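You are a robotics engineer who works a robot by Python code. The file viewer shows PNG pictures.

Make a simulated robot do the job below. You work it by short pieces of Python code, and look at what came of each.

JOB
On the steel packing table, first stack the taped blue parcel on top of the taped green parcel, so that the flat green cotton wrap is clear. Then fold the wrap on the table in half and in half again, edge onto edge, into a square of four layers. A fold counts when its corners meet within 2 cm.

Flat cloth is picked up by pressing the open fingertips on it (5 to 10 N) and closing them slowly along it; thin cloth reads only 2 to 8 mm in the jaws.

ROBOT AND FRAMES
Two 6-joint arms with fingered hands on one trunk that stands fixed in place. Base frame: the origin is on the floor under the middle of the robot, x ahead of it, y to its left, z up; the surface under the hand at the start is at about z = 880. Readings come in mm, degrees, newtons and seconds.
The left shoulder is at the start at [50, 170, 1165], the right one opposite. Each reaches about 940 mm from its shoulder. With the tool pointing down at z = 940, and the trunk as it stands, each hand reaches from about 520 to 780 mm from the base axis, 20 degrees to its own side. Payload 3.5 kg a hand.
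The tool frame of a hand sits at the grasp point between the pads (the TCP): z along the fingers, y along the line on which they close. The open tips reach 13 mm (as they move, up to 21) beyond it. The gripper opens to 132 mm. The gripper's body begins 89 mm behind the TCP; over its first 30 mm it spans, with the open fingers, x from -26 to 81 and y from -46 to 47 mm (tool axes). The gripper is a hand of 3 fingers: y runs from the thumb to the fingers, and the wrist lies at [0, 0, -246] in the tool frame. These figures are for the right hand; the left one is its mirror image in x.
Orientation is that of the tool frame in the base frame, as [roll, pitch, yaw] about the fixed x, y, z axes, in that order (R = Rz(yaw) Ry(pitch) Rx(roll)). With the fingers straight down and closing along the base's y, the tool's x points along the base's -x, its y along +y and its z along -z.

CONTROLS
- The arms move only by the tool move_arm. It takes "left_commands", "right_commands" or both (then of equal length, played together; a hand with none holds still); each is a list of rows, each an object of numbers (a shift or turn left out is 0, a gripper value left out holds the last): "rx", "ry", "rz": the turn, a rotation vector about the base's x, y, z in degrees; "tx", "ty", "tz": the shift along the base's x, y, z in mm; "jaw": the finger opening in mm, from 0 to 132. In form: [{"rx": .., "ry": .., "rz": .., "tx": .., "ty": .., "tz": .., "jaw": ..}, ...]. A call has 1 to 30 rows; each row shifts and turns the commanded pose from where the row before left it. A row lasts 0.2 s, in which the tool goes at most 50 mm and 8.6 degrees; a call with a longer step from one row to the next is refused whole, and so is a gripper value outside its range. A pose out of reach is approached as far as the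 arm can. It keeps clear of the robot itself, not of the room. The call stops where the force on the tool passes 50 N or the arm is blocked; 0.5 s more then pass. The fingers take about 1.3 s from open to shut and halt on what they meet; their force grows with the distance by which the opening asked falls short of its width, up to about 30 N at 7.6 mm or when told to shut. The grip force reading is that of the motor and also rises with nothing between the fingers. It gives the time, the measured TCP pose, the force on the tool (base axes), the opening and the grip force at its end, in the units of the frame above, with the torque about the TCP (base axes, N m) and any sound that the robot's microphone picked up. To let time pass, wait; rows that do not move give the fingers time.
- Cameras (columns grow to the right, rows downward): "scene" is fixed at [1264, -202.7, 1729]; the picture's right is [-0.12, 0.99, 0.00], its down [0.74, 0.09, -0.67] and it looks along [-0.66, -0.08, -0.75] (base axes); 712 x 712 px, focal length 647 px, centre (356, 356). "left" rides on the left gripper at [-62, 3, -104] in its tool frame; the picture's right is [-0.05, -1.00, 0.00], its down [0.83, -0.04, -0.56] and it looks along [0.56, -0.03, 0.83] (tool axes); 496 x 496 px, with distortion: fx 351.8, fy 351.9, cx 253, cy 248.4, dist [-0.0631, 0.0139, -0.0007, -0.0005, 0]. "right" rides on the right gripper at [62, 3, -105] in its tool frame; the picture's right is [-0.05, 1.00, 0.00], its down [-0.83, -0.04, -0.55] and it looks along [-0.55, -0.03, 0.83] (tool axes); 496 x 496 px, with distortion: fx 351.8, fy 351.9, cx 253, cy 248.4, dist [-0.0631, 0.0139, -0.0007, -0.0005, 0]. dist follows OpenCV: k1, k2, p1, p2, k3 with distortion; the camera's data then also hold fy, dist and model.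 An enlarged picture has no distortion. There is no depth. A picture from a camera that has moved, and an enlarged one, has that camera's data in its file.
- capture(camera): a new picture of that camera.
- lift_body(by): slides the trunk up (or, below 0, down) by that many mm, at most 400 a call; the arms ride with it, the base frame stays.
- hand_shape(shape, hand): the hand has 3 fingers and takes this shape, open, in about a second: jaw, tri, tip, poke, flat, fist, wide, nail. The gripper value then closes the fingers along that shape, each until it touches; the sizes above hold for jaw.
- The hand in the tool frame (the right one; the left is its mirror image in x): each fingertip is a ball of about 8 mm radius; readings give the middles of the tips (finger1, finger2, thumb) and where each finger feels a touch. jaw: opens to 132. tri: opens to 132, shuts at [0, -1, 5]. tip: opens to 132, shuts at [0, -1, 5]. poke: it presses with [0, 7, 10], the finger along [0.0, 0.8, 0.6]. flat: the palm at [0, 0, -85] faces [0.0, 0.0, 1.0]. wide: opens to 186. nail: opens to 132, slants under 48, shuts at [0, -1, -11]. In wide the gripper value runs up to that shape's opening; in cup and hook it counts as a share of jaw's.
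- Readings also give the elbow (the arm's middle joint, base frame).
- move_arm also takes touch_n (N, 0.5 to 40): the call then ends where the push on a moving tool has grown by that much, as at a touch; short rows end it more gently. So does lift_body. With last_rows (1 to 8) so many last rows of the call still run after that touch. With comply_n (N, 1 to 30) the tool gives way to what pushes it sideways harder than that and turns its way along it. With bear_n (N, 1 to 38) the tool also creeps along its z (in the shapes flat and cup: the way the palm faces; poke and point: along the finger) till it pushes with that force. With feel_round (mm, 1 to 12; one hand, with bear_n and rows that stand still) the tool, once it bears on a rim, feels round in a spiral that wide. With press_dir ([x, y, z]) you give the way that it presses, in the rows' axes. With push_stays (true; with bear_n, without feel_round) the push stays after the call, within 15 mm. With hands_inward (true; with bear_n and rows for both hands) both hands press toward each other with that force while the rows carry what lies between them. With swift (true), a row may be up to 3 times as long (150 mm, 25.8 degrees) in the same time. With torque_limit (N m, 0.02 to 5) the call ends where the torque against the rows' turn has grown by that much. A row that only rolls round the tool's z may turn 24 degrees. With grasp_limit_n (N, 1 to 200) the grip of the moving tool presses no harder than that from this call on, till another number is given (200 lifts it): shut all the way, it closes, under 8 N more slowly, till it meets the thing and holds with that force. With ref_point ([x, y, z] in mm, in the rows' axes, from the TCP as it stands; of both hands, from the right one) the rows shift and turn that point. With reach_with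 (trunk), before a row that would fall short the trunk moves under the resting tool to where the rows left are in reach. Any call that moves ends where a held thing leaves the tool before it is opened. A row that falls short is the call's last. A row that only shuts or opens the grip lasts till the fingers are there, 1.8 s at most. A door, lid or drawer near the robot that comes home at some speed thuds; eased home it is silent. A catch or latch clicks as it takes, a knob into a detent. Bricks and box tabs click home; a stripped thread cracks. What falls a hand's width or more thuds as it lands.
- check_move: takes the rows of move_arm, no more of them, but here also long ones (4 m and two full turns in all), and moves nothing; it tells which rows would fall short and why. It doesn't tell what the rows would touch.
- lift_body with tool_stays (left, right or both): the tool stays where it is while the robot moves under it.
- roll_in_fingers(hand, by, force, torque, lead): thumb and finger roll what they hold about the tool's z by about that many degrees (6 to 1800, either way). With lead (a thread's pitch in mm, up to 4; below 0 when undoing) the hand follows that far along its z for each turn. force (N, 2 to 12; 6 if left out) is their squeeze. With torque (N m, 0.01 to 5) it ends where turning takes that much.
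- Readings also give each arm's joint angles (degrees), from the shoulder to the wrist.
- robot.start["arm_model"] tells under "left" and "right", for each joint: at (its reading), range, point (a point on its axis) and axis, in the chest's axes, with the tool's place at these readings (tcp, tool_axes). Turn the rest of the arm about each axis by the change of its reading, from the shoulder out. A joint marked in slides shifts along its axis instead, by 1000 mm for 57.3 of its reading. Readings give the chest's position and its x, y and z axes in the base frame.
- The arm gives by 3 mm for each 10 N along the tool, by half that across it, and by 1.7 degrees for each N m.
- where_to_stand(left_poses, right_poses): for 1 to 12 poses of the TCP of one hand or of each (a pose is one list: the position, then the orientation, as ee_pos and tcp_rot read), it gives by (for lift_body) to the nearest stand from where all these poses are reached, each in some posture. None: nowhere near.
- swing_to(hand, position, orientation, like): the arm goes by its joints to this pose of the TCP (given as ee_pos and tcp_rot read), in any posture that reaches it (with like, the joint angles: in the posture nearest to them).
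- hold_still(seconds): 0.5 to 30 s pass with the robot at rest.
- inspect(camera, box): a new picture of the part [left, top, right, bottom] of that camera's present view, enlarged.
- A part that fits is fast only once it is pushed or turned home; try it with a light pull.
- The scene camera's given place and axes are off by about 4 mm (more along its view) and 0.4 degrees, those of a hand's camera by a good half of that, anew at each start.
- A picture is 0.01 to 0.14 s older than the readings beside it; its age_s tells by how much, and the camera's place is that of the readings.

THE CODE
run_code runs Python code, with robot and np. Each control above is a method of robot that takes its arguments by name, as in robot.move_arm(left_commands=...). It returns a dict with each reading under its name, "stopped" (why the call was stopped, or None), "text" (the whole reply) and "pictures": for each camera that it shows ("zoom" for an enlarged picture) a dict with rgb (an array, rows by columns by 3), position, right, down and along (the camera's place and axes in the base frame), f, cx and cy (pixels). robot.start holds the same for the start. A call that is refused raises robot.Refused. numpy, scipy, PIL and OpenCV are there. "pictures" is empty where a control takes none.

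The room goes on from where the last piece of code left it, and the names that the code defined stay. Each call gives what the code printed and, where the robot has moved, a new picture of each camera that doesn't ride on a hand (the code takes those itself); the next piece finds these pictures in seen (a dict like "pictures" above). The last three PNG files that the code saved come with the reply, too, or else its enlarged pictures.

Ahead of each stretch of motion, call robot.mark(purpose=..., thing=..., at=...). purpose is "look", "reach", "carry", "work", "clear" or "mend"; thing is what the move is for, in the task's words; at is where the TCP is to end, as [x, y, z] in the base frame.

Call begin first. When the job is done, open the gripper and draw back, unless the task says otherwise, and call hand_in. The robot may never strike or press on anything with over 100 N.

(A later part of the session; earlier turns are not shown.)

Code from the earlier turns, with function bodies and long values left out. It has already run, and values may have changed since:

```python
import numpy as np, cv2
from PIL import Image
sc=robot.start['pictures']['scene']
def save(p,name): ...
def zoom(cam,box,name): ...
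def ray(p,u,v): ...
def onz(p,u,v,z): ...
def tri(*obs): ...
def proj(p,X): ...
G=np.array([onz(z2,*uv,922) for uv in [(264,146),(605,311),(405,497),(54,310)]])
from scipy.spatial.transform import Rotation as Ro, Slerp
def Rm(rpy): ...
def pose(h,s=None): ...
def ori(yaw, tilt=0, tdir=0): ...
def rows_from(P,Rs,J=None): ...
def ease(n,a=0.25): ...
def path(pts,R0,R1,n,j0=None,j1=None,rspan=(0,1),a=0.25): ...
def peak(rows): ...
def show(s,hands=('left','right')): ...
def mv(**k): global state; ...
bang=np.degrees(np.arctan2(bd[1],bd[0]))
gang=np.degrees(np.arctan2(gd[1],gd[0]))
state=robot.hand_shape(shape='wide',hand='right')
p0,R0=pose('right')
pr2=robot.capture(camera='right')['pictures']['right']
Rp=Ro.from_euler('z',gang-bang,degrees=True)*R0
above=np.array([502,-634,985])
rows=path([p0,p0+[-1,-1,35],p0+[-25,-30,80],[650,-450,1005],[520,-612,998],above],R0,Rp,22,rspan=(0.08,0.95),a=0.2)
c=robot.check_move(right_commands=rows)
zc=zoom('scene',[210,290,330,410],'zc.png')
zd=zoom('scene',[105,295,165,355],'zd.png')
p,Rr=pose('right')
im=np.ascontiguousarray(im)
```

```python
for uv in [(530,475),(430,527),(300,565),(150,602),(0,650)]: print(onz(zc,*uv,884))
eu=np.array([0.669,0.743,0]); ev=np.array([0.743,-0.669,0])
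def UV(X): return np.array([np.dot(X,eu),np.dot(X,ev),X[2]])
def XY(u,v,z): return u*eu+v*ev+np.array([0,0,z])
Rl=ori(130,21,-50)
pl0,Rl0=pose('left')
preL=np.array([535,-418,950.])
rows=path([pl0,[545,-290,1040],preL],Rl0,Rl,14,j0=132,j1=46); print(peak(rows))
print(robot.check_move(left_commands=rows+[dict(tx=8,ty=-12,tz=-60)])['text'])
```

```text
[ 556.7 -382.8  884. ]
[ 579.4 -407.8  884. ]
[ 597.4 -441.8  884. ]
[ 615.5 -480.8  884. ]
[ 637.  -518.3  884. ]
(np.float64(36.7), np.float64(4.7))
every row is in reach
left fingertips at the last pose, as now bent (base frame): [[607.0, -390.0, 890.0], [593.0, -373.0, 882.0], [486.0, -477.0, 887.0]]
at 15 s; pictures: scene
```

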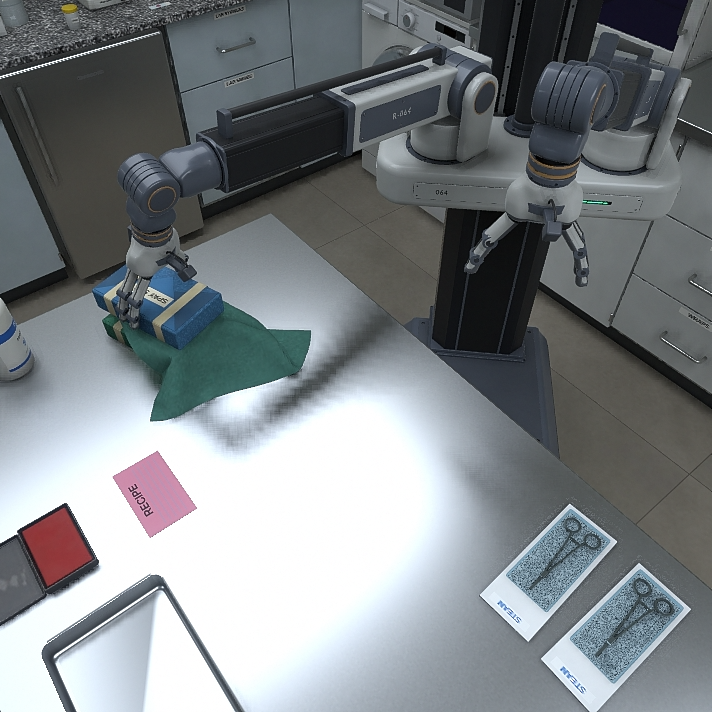

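```python
robot.mark(purpose='mend',thing='green cotton wrap, caught under the blue parcel',at=[548,-437,897])
state=robot.hand_shape(shape='tip',hand='left'); show(state,['left'])
Rl=ori(130,24,-50); preL=np.array([535,-421,940.])
pl0,Rl0=pose('left')
rows=path([pl0,[545,-290,1030],preL],Rl0,Rl,14,j0=132,j1=46); print(peak(rows))
mv(left_commands=rows); show(state)
pl1=robot.capture(camera='left')['pictures']['left']; save(pl1,'l1.png')
za=zoom('scene',[130,230,370,470],'za.png')
```

```text
t 15.5 stopped None
left [550.6, -50.4, 1141.5] [179.8, 0.1, 180.0] F [-0.1, -0.6, 0.5] M [-0.02, -0.01, 0.0] open 131.9 grip 0.0 tips [[-11.9, 73.3, 5.5], [11.8, 73.9, 5.5], [0.2, -74.6, 4.2]] q [-23.7, 112.3, 0.0, 9.7, -0.1, -112.3, 113.6]
    right_touch: [[11.7, 58.1, -16.3], [-12.3, 59.1, 3.8], [0.9, -55.0, -11.7]]
    chest position: [1.7, -0.9, 1163.9]
(np.float64(37.1), np.float64(4.8))
t 19.4 stopped None
left [535.0, -420.0, 940.6] [180.0, 24.0, 129.9] F [0.5, -0.4, -0.1] M [-0.02, 0.0, 0.05] open 45.4 grip 0.0 tips [[-12.6, 31.2, 5.3], [12.1, 31.3, 5.9], [-0.2, -32.2, 4.2]] q [-50.6, 90.2, 0.0, 13.8, -0.1, -66.1, 90.4]
right [501.5, -633.0, 983.4] [-179.6, 14.6, 64.3] F [0.9, 0.6, -6.0] M [-0.01, 0.05, -0.01] open 119.8 grip 22.0 tips [[12.6, 64.3, 6.8], [-12.6, 63.9, 7.4], [0.4, -62.2, 7.0]] q [40.3, 95.4, 0.0, 12.0, -14.2, -91.8, -15.4]
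    right_touch: [[10.7, 58.3, -15.5], [-11.9, 58.9, 3.7], [1.0, -55.1, -12.1]]
    left joints allow a turn about the tool's z of: [260.0, -80.0]
    chest position: [1.7, -1.7, 1164.3]
at 19 s; pictures: scene, l1.png, za.png
```

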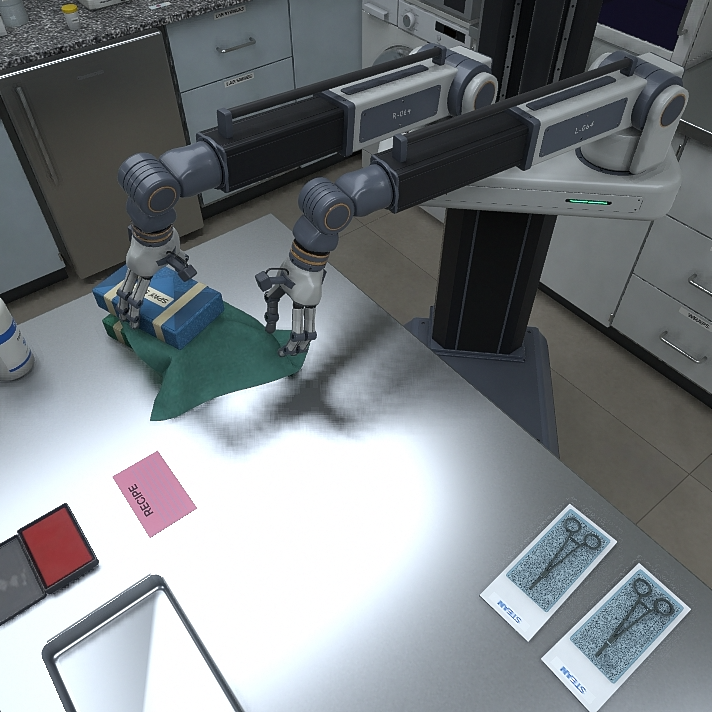

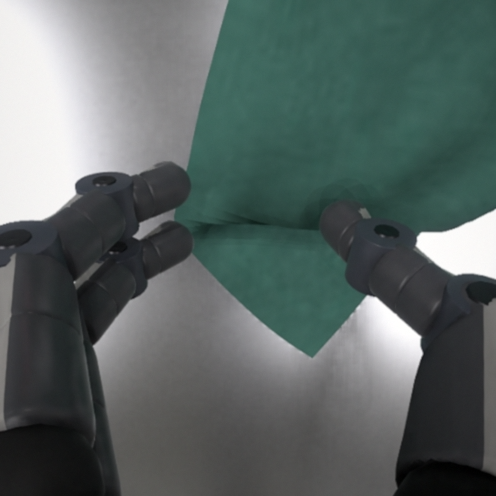

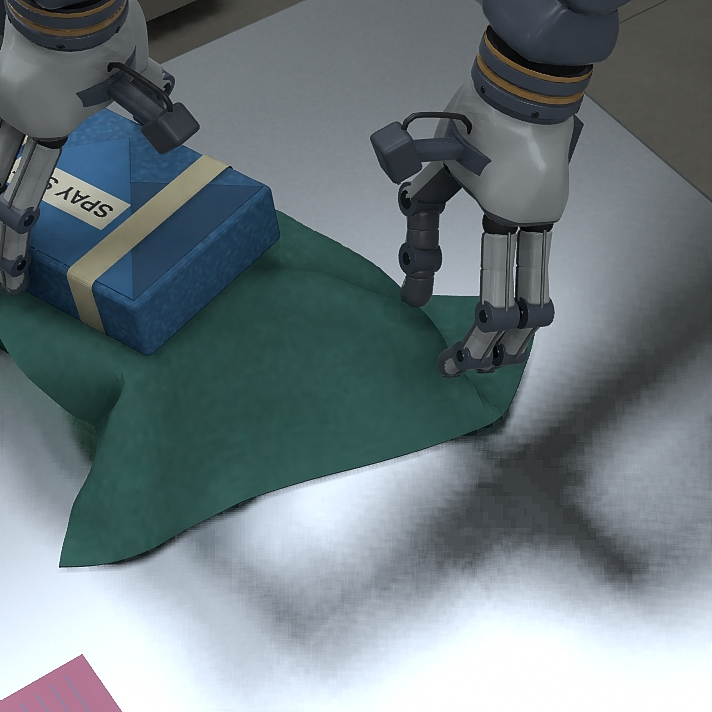

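```python
for uv in [(228,0),(205,90),(190,160),(176,215),(313,357)]: print(onz(pl1,*uv,883))
def tipsW(h,s=None):
    s=s or state; p,Rr=pose(h,s); return np.array([p+Rr.apply(t) for t in s[h+'_fingertips']])
Rl=ori(128,22.5,-52)*Ro.from_euler('x',-4,degrees=True)
tgt=np.array([549,-441,904.])
print(np.array([tgt+Rl.apply(t) for t in state['left_fingertips']]))
pl0,Rl0=pose('left')
rows=path([pl0,tgt],Rl0,Rl,4)
print(robot.check_move(left_commands=rows+[dict(tz=-12)])['text'])
```

```text
[ 611.4 -487.7  883. ]
[ 592.2 -449.7  883. ]
[ 575.7 -419.9  883. ]
[ 563.1 -394.5  883. ]
[ 457.  -385.5  883. ]
[[ 581.7 -431.7  905.9]
 [ 567.9 -413.8  895.9]
 [ 525.5 -462.7  898.1]]
every row is in reach
left fingertips at the last pose, as now bent (base frame): [[581.0, -430.0, 894.0], [567.0, -413.0, 885.0], [525.0, -461.0, 886.0]]
at 19 s; pictures: scene
```

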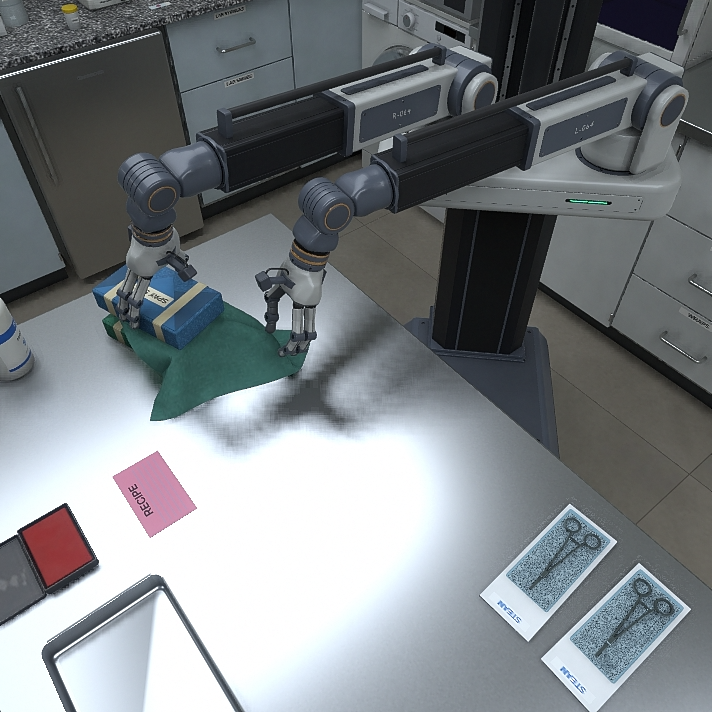

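```python
tgt=np.array([542,-445,905.])
rows=path([pl0,tgt],Rl0,Rl,4)
mv(left_commands=rows)
mv(left_commands=[dict(tz=-3)]*7,touch_n=3); show(state,['left']); print(tipsW('left'))
pl2=robot.capture(camera='left')['pictures']['left']; save(pl2,'l2.png')
za=zoom('scene',[190,270,350,430],'za.png')
```

```text
t 22.2 stopped stopped in row 5 (left hand): the force on the tool changed by as much as was asked; the commanded pose now lies on the row's line, as far along as the tool got
left [541.0, -444.8, 896.8] [176.2, 22.2, 128.3] F [0.1, 0.1, 0.5] M [-0.03, 0.02, 0.0] open 46.0 grip 0.1 tips [[-12.6, 31.2, 5.3], [12.1, 31.3, 5.9], [-0.2, -32.2, 4.2]] q [-52.6, 86.9, 0.0, 15.6, -4.6, -64.6, 92.8]
    right_touch: [[11.9, 58.2, -16.0], [-12.1, 59.1, 4.3], [0.7, -54.7, -11.8]]
    left joints allow a turn about the tool's z of: [260.0, -80.0]
    chest position: [1.5, -1.6, 1164.3]
    stopped in row 5 (left hand): the force on the tool changed by as much as was asked; the commanded pose now lies on the row's line, as far along as the tool got
[[ 573.7 -435.4  898.6]
 [ 559.8 -417.5  888.7]
 [ 517.6 -466.6  891. ]]
at 22 s; pictures: scene, l2.png, za.png
```

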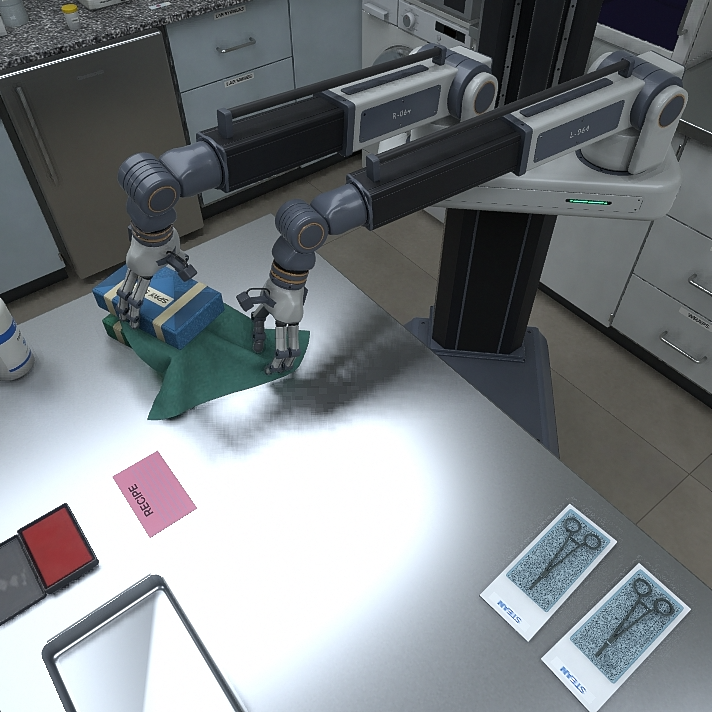

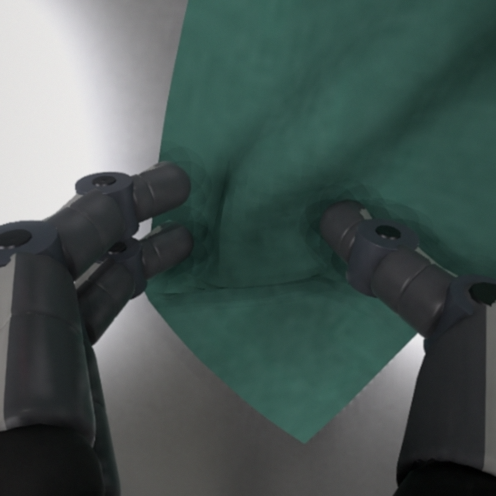

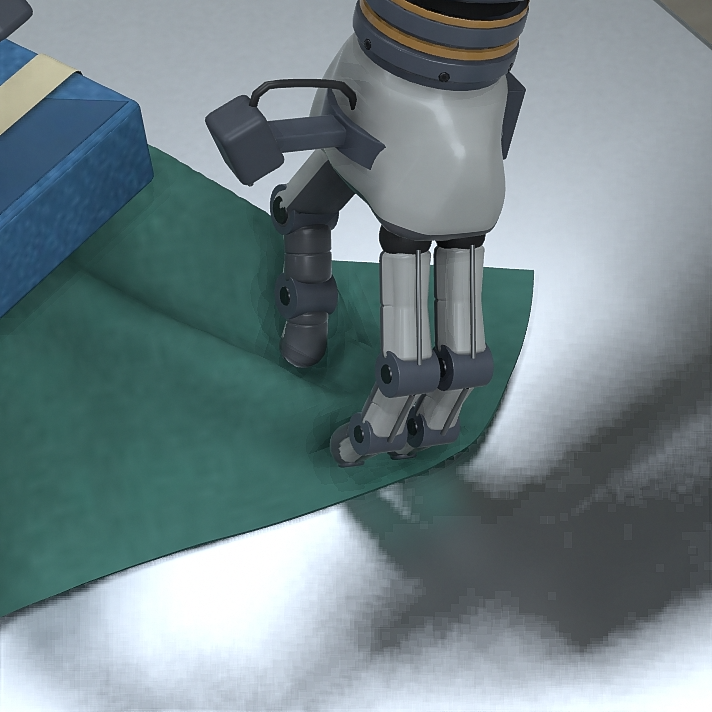

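```python
rows=[dict(jaw=46)]*3+[dict(jaw=float(j)) for j in np.linspace(42,0,11)]+[dict(jaw=0)]*2
mv(left_commands=rows,bear_n=7,press_dir=[0,0,-1],grasp_limit_n=25); show(state); print(tipsW('left'))
pl3=robot.capture(camera='left')['pictures']['left']; save(pl3,'l3.png')
za=zoom('scene',[190,270,350,430],'za.png')
```

```text
t 27.5 stopped None
left [541.5, -444.4, 896.3] [175.9, 22.3, 128.2] F [1.0, 1.9, 8.0] M [0.14, 0.01, -0.03] open 5.7 grip 25.0 tips [[-12.0, 5.2, 2.5], [12.5, 7.0, 1.6], [0.0, -5.3, 0.9]] q [-52.6, 86.7, 0.0, 15.6, -4.9, -64.5, 92.8]
right [501.2, -633.0, 983.6] [-179.6, 14.6, 64.3] F [1.6, -0.5, -4.6] M [-0.01, 0.01, 0.01] open 119.5 grip 21.6 tips [[12.6, 64.3, 6.8], [-12.6, 63.9, 7.4], [0.4, -62.2, 7.0]] q [40.3, 95.4, 0.0, 12.1, -14.2, -91.8, -15.4]
    left_mean force: [0.28, 0.89, 6.68]
    left_touch: [-, [16.6, 5.3, 11.0], -]
    right_mean force: [-0.08, 0.01, -5.43]
    right_touch: [[10.7, 58.3, 6.1], [-11.5, 58.4, 4.3], [1.3, -54.9, -12.0]]
    left joints allow a turn about the tool's z of: [260.0, -80.0]
    chest position: [1.3, -1.2, 1164.4]
[[ 553.1 -450.4  898.9]
 [ 540.2 -431.2  890.5]
 [ 537.7 -448.   895.1]]
at 28 s; pictures: scene, l3.png, za.png
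```

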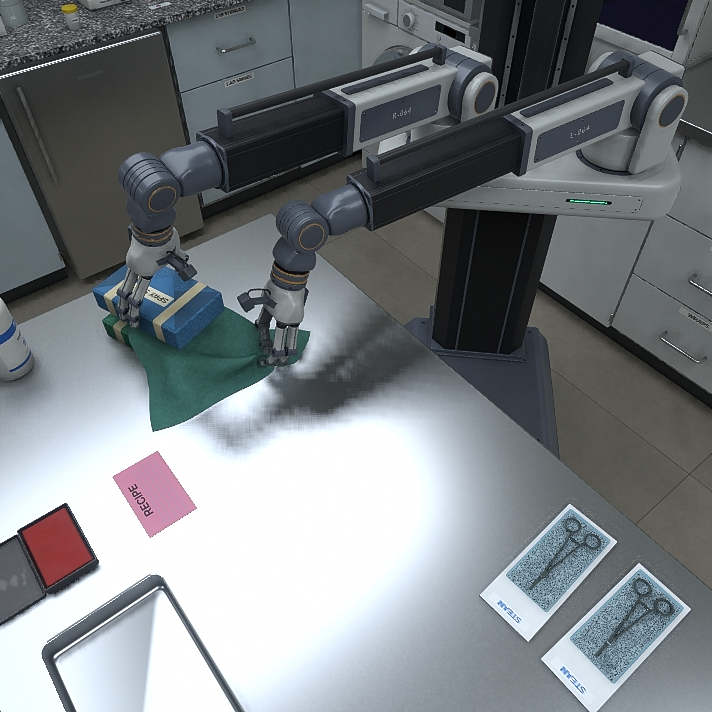

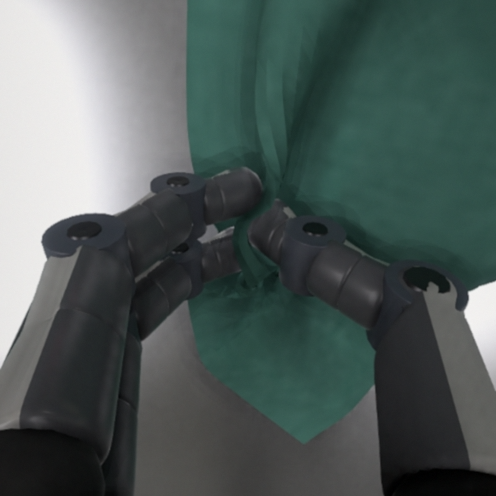

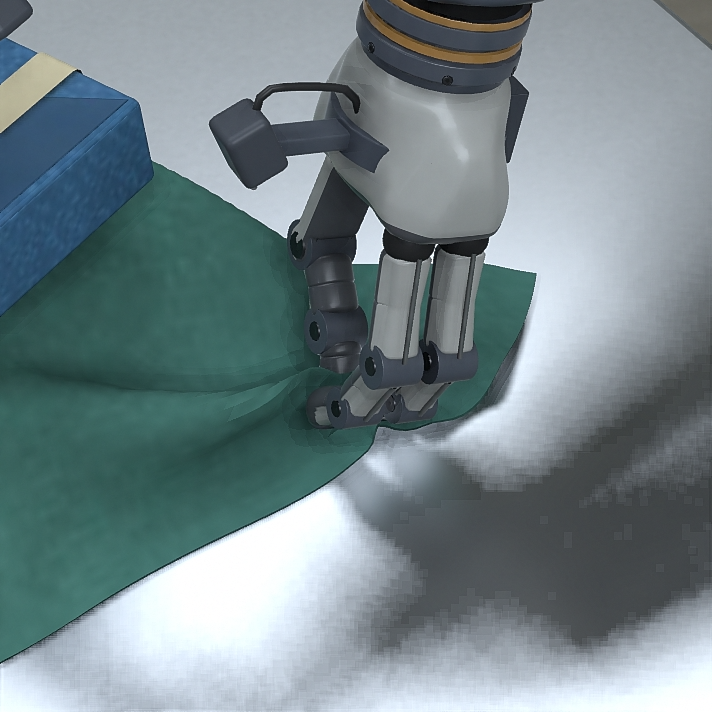

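```python
za=zoom('scene',[90,230,330,470],'za.png')
zb=zoom('scene',[90,280,190,380],'zb.png')
```

```text
at 28 s; pictures: za.png, zb.png
```

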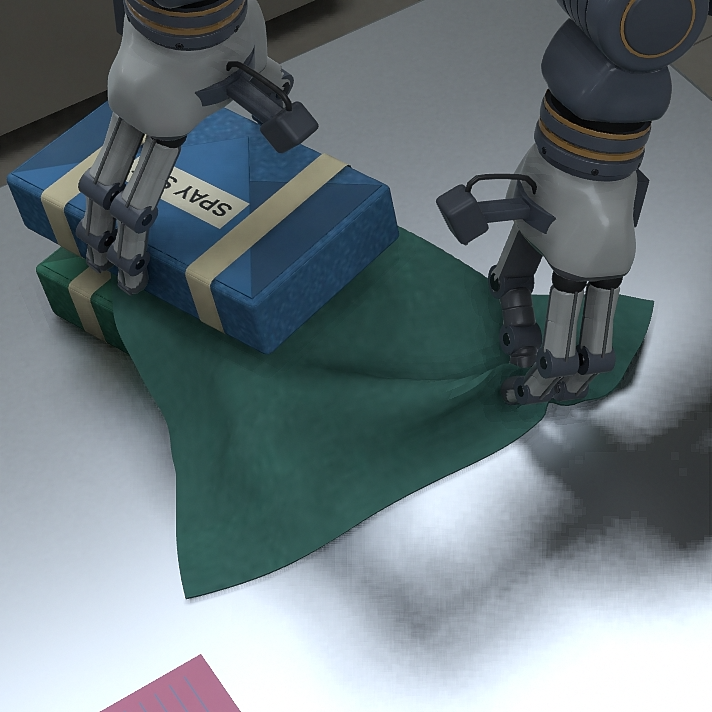

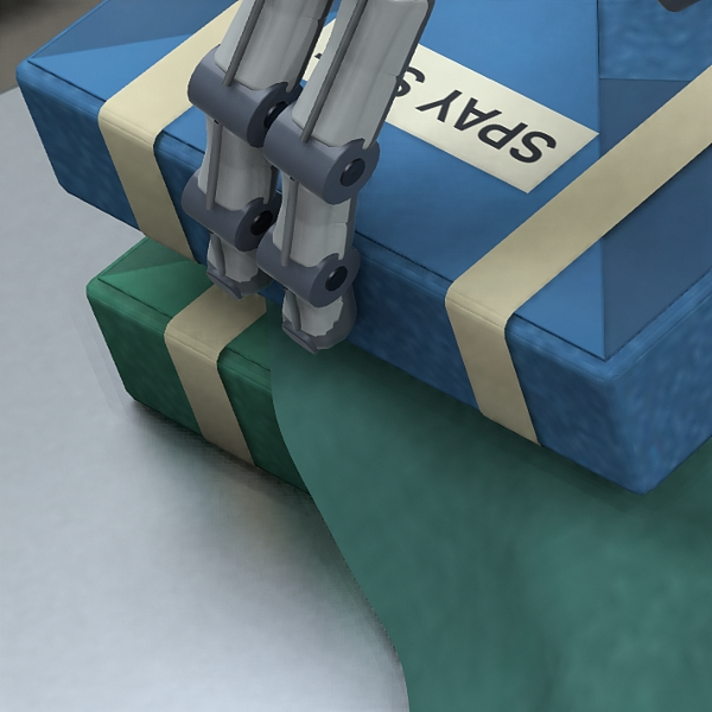

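```python
robot.mark(purpose='mend',thing='green cotton wrap, drawn off the green parcel back to its place',at=XY(360,668,905).round().tolist())
mv(left_commands=[dict(tz=6),dict(tz=8,tx=2,ty=2)])
d=eu*10
mv(left_commands=[dict(tx=d[0],ty=d[1],tz=1.5)]*6,touch_n=5); show(state)
za=zoom('scene',[90,230,370,510],'za.png')
```

```text
t 31.2 stopped None
left [584.8, -397.9, 916.4] [176.1, 22.3, 128.3] F [0.0, -0.1, 0.2] M [0.0, 0.0, 0.02] open 3.2 grip 11.1 tips [[-11.2, 6.1, 3.9], [12.5, 6.8, 3.5], [-0.2, -4.4, 2.4]] q [-47.4, 88.3, 0.0, 15.1, -2.4, -65.8, 87.0]
right [501.5, -633.1, 983.4] [-179.6, 14.6, 64.3] F [0.1, 0.3, -5.4] M [-0.01, 0.02, 0.0] open 119.2 grip 22.2 tips [[12.6, 64.3, 6.8], [-12.4, 64.0, 7.7], [0.4, -62.2, 7.0]] q [40.3, 95.4, 0.0, 12.0, -14.2, -91.8, -15.4]
    right_touch: [[10.9, 58.1, 6.8], [-12.2, 58.0, 4.4], [0.8, -55.6, -12.0]]
    left joints allow a turn about the tool's z of: [260.0, -80.0]
    chest position: [1.7, -1.7, 1164.3]
at 31 s; pictures: scene, za.png
```

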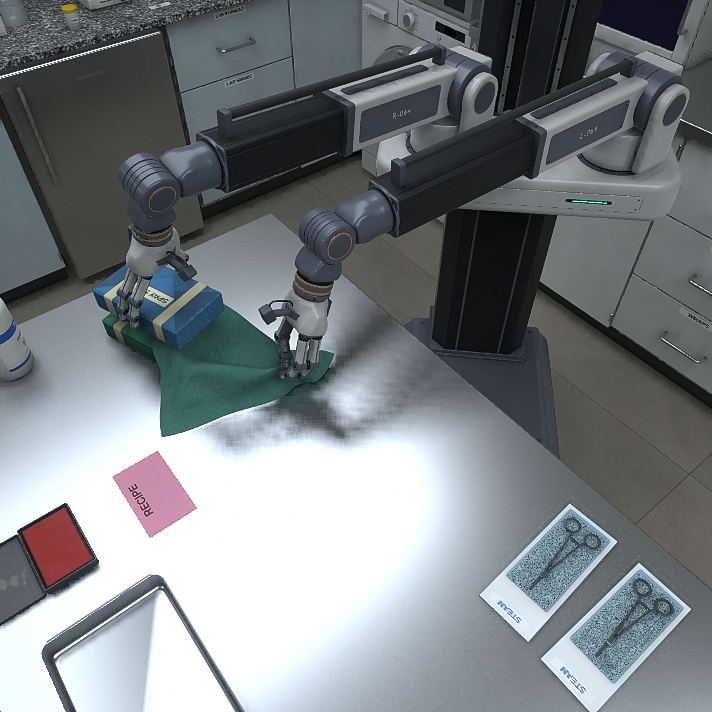

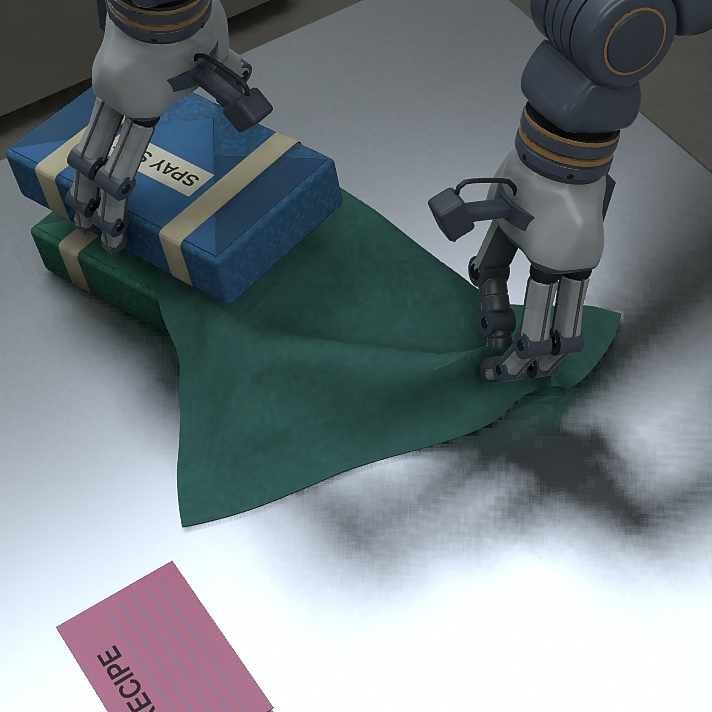

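```python
pl0,Rl0=pose('left'); print(UV(pl0))
Rl2=ori(132,23,-44)
endp=XY(385,676,912)
rows=path([pl0,endp],Rl0,Rl2,16); print(peak(rows))
c=robot.check_move(left_commands=rows); print(c['text'])
if 'every row is in reach' in c['text']:
    mv(left_commands=rows); show(state)
    za=zoom('scene',[130,250,500,620],'za.png')
    pl4=robot.capture(camera='left')['pictures']['left']; save(pl4,'l4.png')
```

```text
[ 95.6 700.7 916.4]
(np.float64(22.1), np.float64(0.3))
every row is in reach
left fingertips at the last pose, as now bent (base frame): [[772.0, -171.0, 913.0], [757.0, -154.0, 904.0], [756.0, -170.0, 910.0]]
t 34.7 stopped None
left [758.2, -165.9, 910.7] [178.0, 23.1, 131.3] F [-0.4, 0.4, 0.1] M [-0.04, -0.01, -0.03] open 3.2 grip 11.4 tips [[-11.2, 6.1, 3.9], [12.5, 6.8, 3.5], [-0.2, -4.4, 2.4]] q [-22.8, 87.9, 0.0, 15.6, 8.9, -66.3, 62.4]
right [501.6, -633.0, 983.4] [-179.6, 14.6, 64.3] F [0.7, -0.2, -5.6] M [0.03, 0.04, -0.02] open 119.2 grip 21.8 tips [[12.6, 64.3, 6.8], [-12.4, 64.0, 7.7], [0.4, -62.2, 7.0]] q [40.3, 95.4, 0.0, 12.0, -14.2, -91.8, -15.4]
    right_touch: [[10.7, 58.2, 6.6], [-12.0, 59.1, 4.3], [1.2, -54.9, -12.0]]
    left joints allow a turn about the tool's z of: [230.0, -110.0]
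    chest position: [2.0, -1.3, 1164.3]
at 35 s; pictures: scene, za.png, l4.png
```

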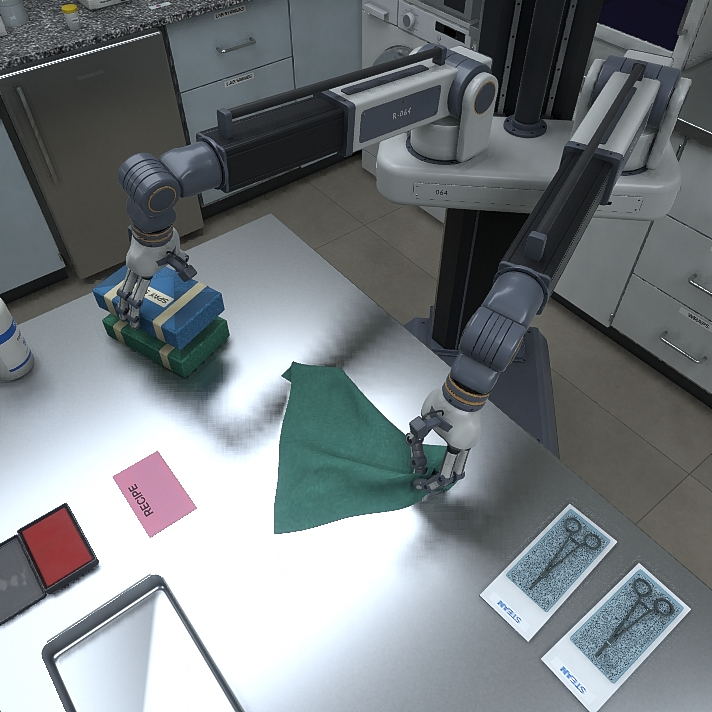

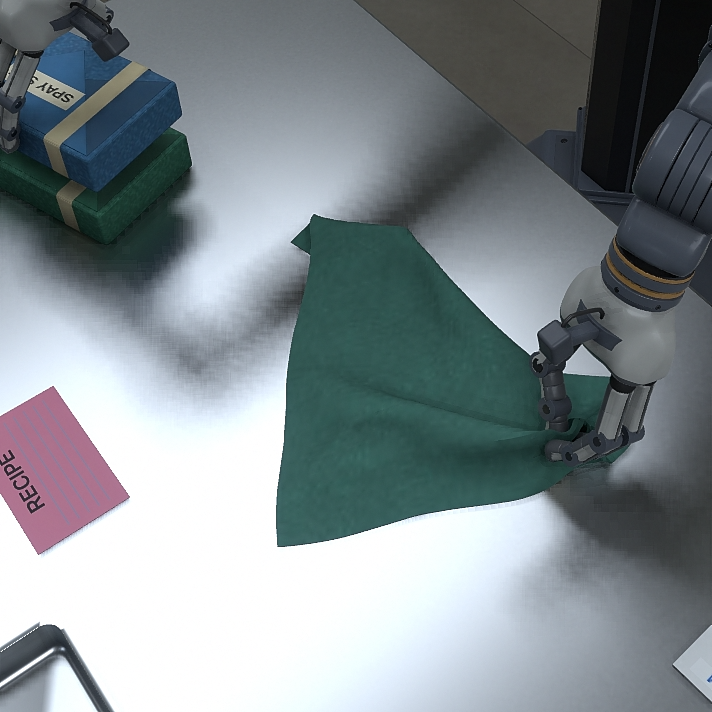

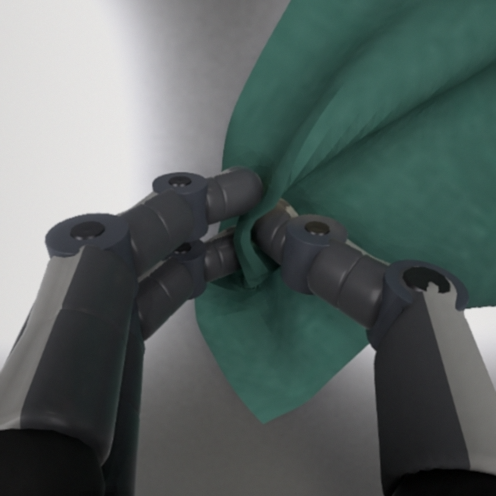

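```python
z2c=zoom('scene',[85,240,245,400],'z2c.png')
for g_ in G: print(proj(z2c,g_))
```

```text
[286.6 190.7]
[627.5 355.7]
[427.5 541.7]
[ 76.6 354.7]
at 35 s; pictures: z2c.png
```

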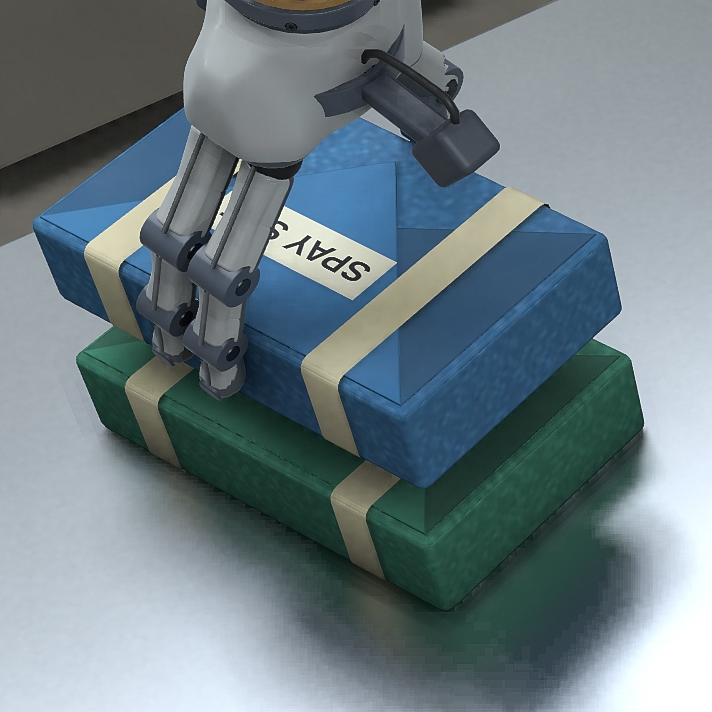

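```python
Bn=np.array([onz(z2c,*uv,996) for uv in [(605,233),(402,413),(33,222)]]); print(Bn, G[1:]); off=(G[1:]-Bn).mean(0); print(off)
robot.mark(purpose='carry',thing='taped blue parcel onto the taped green parcel',at=[round(501.6+off[0]),round(-633+off[1]),951])
ox,oy=np.clip(off[:2],-8,8)
mv(right_commands=[dict(tx=ox*.4,ty=oy*.4,tz=-7),dict(tx=ox*.4,ty=oy*.4,tz=-10),dict(tx=ox*.2,ty=oy*.2,tz=-6)])
mv(right_commands=[dict(tz=-3)]*7,touch_n=6); show(state,['right'])
z2c=zoom('scene',[85,240,245,400],'z2c.png')
```

```text
[[ 497.5 -518.1  996. ]
 [ 597.  -565.6  996. ]
 [ 516.3 -733.2  996. ]] [[ 488.7 -523.1  922. ]
 [ 593.1 -572.9  922. ]
 [ 513.3 -739.9  922. ]]
[ -5.2  -6.4 -74. ]
t 37.4 stopped stopped in row 6 (right hand): the force on the tool changed by as much as was asked; the commanded pose now lies on the row's line, as far along as the tool got
right [497.3, -640.0, 951.5] [-179.6, 14.5, 64.4] F [0.6, -0.3, -3.2] M [0.03, -0.03, -0.04] open 118.9 grip 22.4 tips [[12.6, 64.3, 6.8], [-12.4, 64.0, 7.7], [-0.1, -62.3, 6.5]] q [41.1, 92.5, 0.0, 11.9, -14.1, -88.8, -15.4]
    right_touch: [[10.6, 57.5, 7.3], [-11.2, 57.4, 4.0], [0.6, -55.2, -12.3]]
    right joints allow a turn about the tool's z of: [180.0, -150.0]
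    chest position: [1.9, -1.2, 1164.3]
    stopped in row 6 (right hand): the force on the tool changed by as much as was asked; the commanded pose now lies on the row's line, as far along as the tool got
at 37 s; pictures: scene, z2c.png
```

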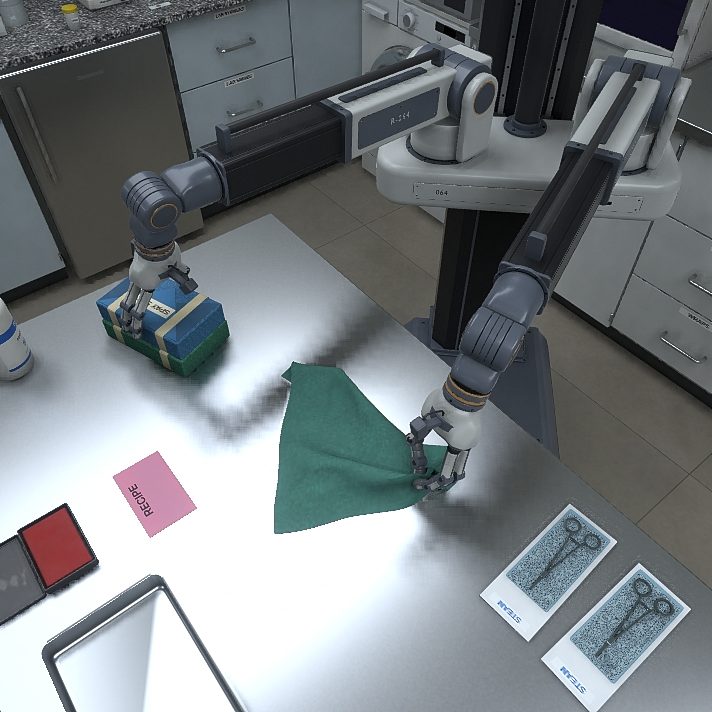

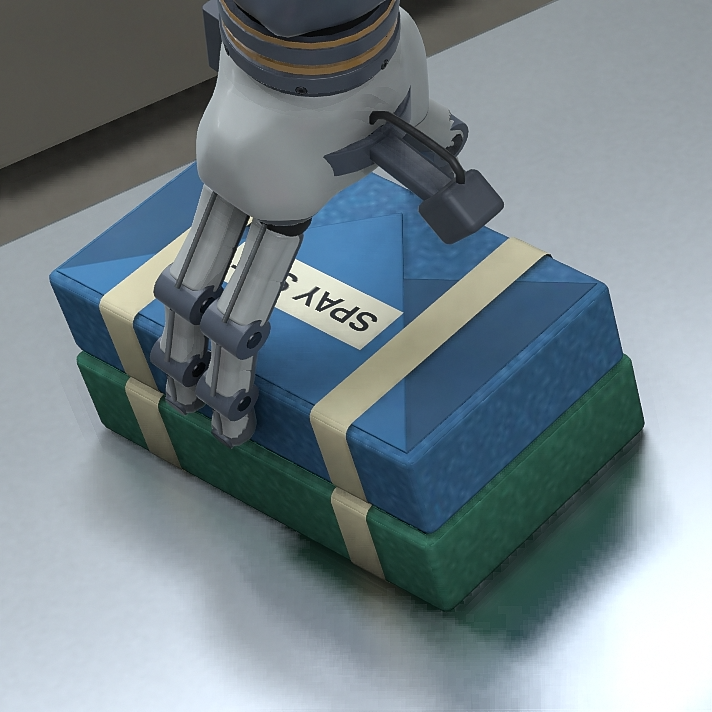

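```python
robot.mark(purpose='clear',thing='taped blue parcel',at=[525,-600,1040])
mv(right_commands=[dict(tz=-0.8,jaw=118),dict(jaw=128),dict(jaw=140),dict(jaw=148),dict(tz=10,tx=1,ty=2),dict(tz=22,tx=2,ty=5),dict(tz=28,tx=8,ty=10),dict(tz=20,tx=12,ty=14),dict(tz=8,tx=6,ty=8)]); show(state)
z2c=zoom('scene',[85,240,245,400],'z2c.png')
za=zoom('scene',[260,340,480,560],'za.png')
zb=zoom('scene',[270,335,370,435],'zb.png')
print('N',onz(pl4,267,423,883),UV(onz(pl4,267,423,883)))
for uv in [(274.5,533.7),(293.7,361.7),(281.7,375.2),(341.5,368),(408,436)]: print(uv,onz(sc,*uv,883),UV(onz(sc,*uv,883)))
```

```text
t 42.0 stopped None
left [758.2, -165.7, 911.0] [178.0, 23.1, 131.3] F [-0.7, -0.4, 0.4] M [-0.01, 0.01, -0.02] open 3.2 grip 11.3 tips [[-11.2, 6.1, 3.9], [12.5, 6.8, 3.5], [-0.2, -4.4, 2.4]] q [-22.8, 87.9, 0.0, 15.6, 8.8, -66.3, 62.5]
right [525.7, -600.5, 1038.4] [-179.6, 14.6, 64.3] F [0.1, -1.0, -0.2] M [0.0, 0.01, 0.02] open 146.3 grip 0.1 tips [[12.8, 81.9, 0.7], [-12.5, 82.7, 1.3], [-0.2, -83.2, 0.5]] q [36.6, 100.3, 0.0, 12.4, -14.5, -97.4, -13.1]
    right joints allow a turn about the tool's z of: [180.0, -160.0]
    chest position: [1.5, -1.1, 1164.3]
N [ 685.9 -101.8  883. ] [383.2 577.7 883. ]
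(274.5, 533.7) [ 859.1 -365.2  883. ] [303.4 882.6 883. ]
(293.7, 361.7) [ 538.1 -396.   883. ] [ 65.8 664.8 883. ]
(281.7, 375.2) [ 570.8 -410.9  883. ] [ 76.6 699.  883. ]
(341.5, 368) [ 542.9 -311.5  883. ] [131.7 611.8 883. ]
(408, 436) [ 671.3 -188.8  883. ] [308.8 625.1 883. ]
at 42 s; pictures: scene, z2c.png, za.png, zb.png
```

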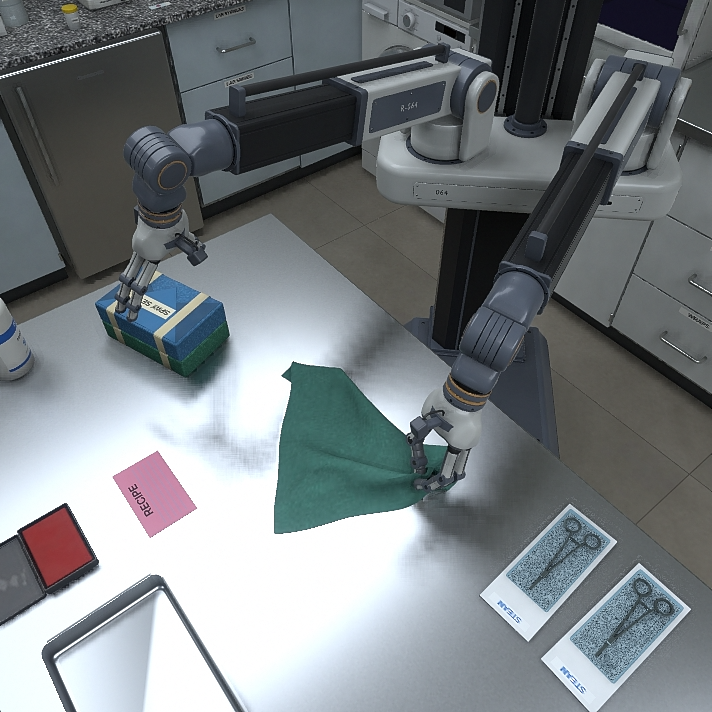

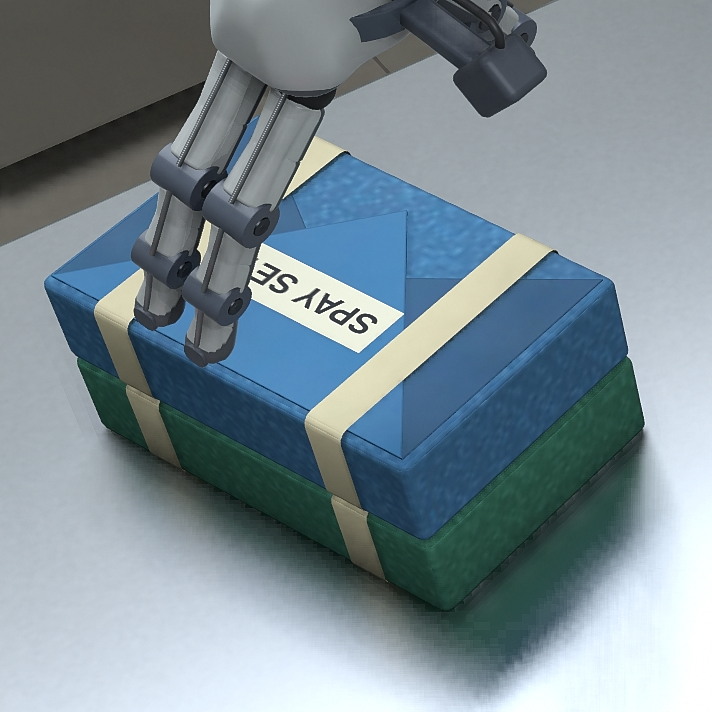

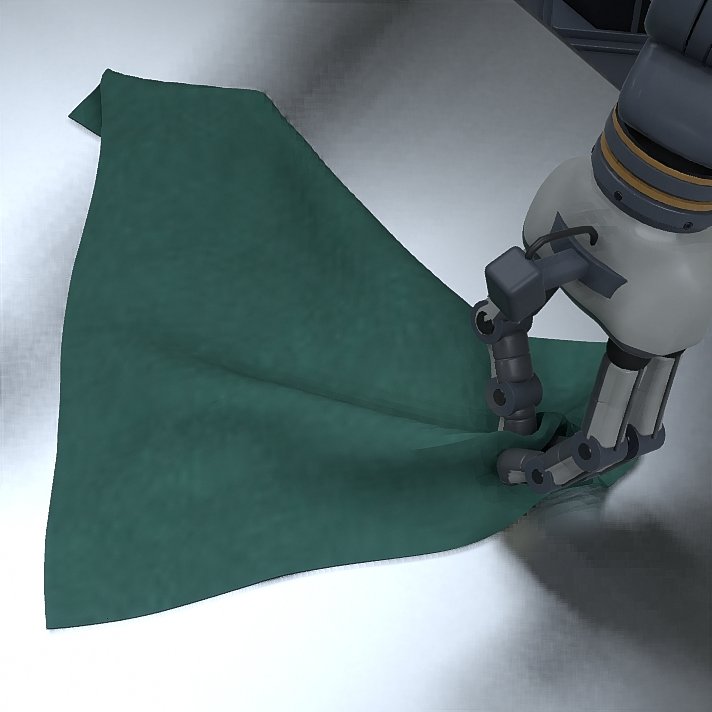

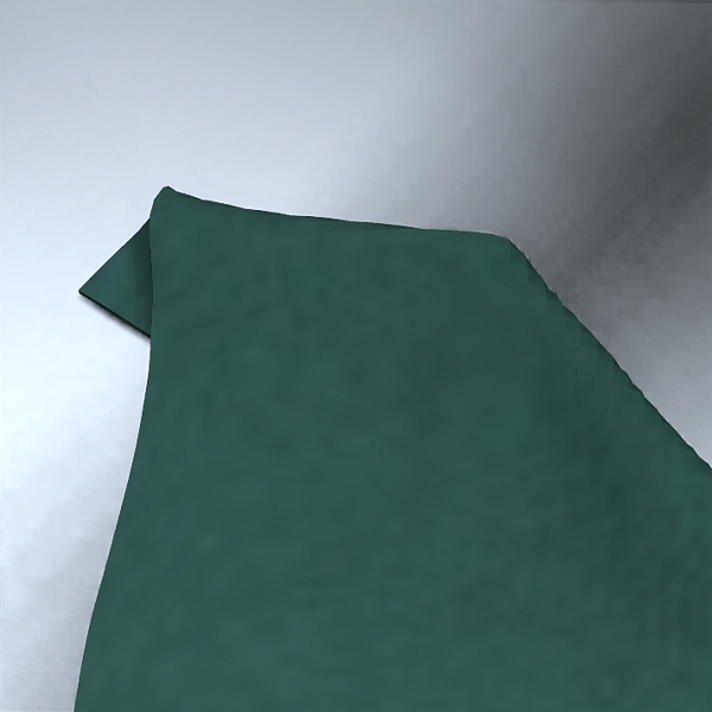

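```python
Np=onz(pl4,267,423,883)
for uv in [(230,380),(205,340),(320,390),(366,347)]:
    X=onz(pl4,*uv,883); print(X,np.degrees(np.arctan2(*(X-Np)[[1,0]])))
robot.mark(purpose='mend',thing='green cotton wrap, let go to take it by its corner',at=[715,-135,945])
pl0,Rl0=pose('left')
mv(left_commands=[dict(tz=-7),dict(tz=-4,jaw=6),dict(jaw=18),dict(jaw=32),dict(jaw=42),dict(tz=8,jaw=42),dict(tz=16,tx=-4,ty=3),dict(tz=14,tx=-12,ty=9),dict(tz=6,tx=-14,ty=10),dict(tz=1,tx=-7,ty=5)]); show(state,['left'])
pl5=robot.capture(camera='left')['pictures']['left']; save(pl5,'l5.png')
za=zoom('scene',[260,340,500,580],'za.png')
```

```text
[ 714.6 -105.8  883. ] -8.058471148878883
[ 736.6 -112.3  883. ] -11.73277288316287
[ 680.9 -131.9  883. ] -99.38937349119063
[ 682.  -161.7  883. ] -93.76005015369512
t 45.5 stopped None
left [722.2, -138.6, 947.0] [178.0, 23.1, 131.3] F [0.1, 1.0, 0.0] M [0.02, 0.0, 0.01] open 41.0 grip 0.1 tips [[-12.2, 29.0, 4.8], [11.5, 29.4, 5.0], [0.1, -29.8, 3.8]] q [-21.8, 90.8, 0.0, 13.0, 9.0, -69.2, 61.9]
    left joints allow a turn about the tool's z of: [230.0, -110.0]
    chest position: [1.4, -1.0, 1164.2]
at 46 s; pictures: scene, l5.png, za.png
```

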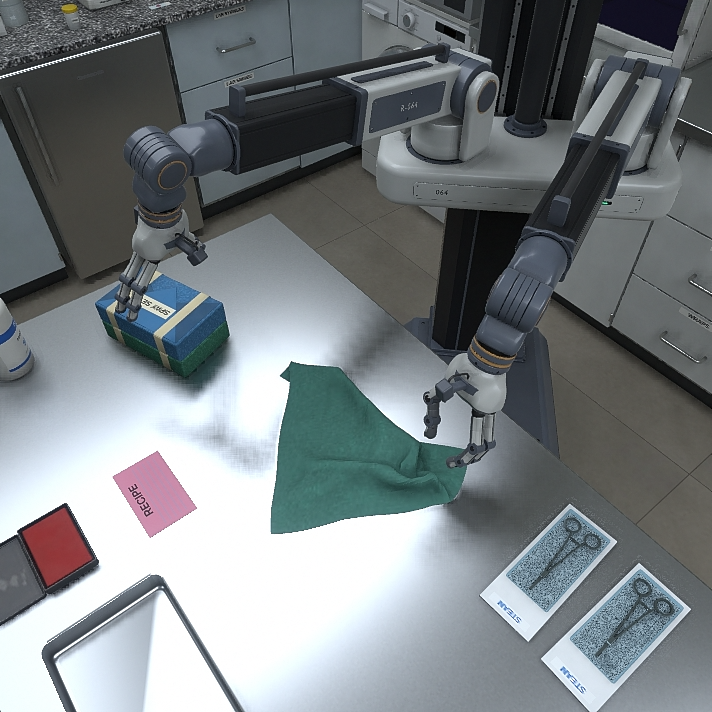

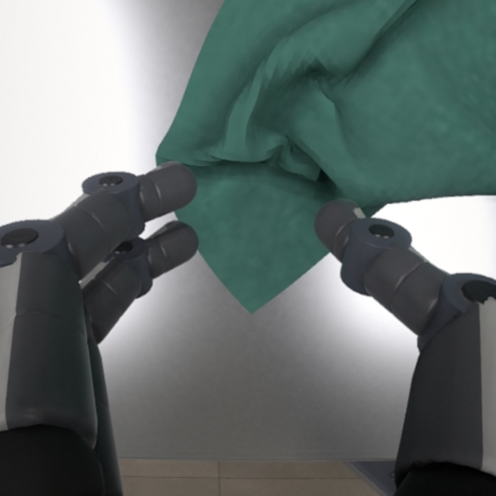

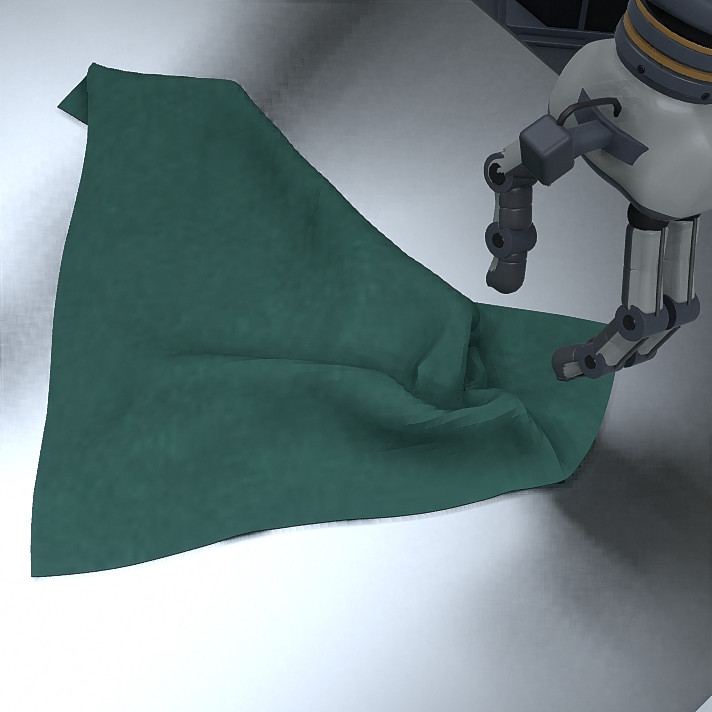

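```python
def az(d): return np.degrees(np.arctan2(d[1],d[0]))
def dirv(a): return np.array([np.cos(np.radians(a)),np.sin(np.radians(a)),0])
Np=onz(pl5,252,314,882); e1=onz(pl5,199,250,882)-Np; e2=onz(pl5,325,256,882)-Np
print(Np,az(e1),az(e2),np.linalg.norm(e1),np.linalg.norm(e2))
dg=(az(e1)+az(e2))/2
cN=Np+44*dirv(dg)-2*dirv(dg+90); print(dg,cN,np.linalg.norm(cN[:2]-[50,170]))
Rl=ori(dg+180,10,dg)*Ro.from_euler('x',-2.5,degrees=True)
tgt=cN-Rl.apply([0,0,4]); tgt[2]=902
pl0,Rl0=pose('left')
rows=path([pl0,(pl0+tgt)/2+[-3,2,2],tgt],Rl0,Rl,5,j0=41,j1=30); print(peak(rows))
c=robot.check_move(left_commands=rows+[dict(tz=-10)]); print(c['text'])
```

```text
[683.1 -99.8 882. ] -6.997770725627519 -95.19135225425933 45.74327284628947 51.00589708674632
-51.09456148994342 [ 709.1 -135.3  882. ] 726.4271012534773
(np.float64(11.7), np.float64(3.2))
every row is in reach
left fingertips at the last pose, as now bent (base frame): [[738.0, -127.0, 889.0], [724.0, -109.0, 884.0], [685.0, -155.0, 885.0]]
at 46 s; pictures: scene
```

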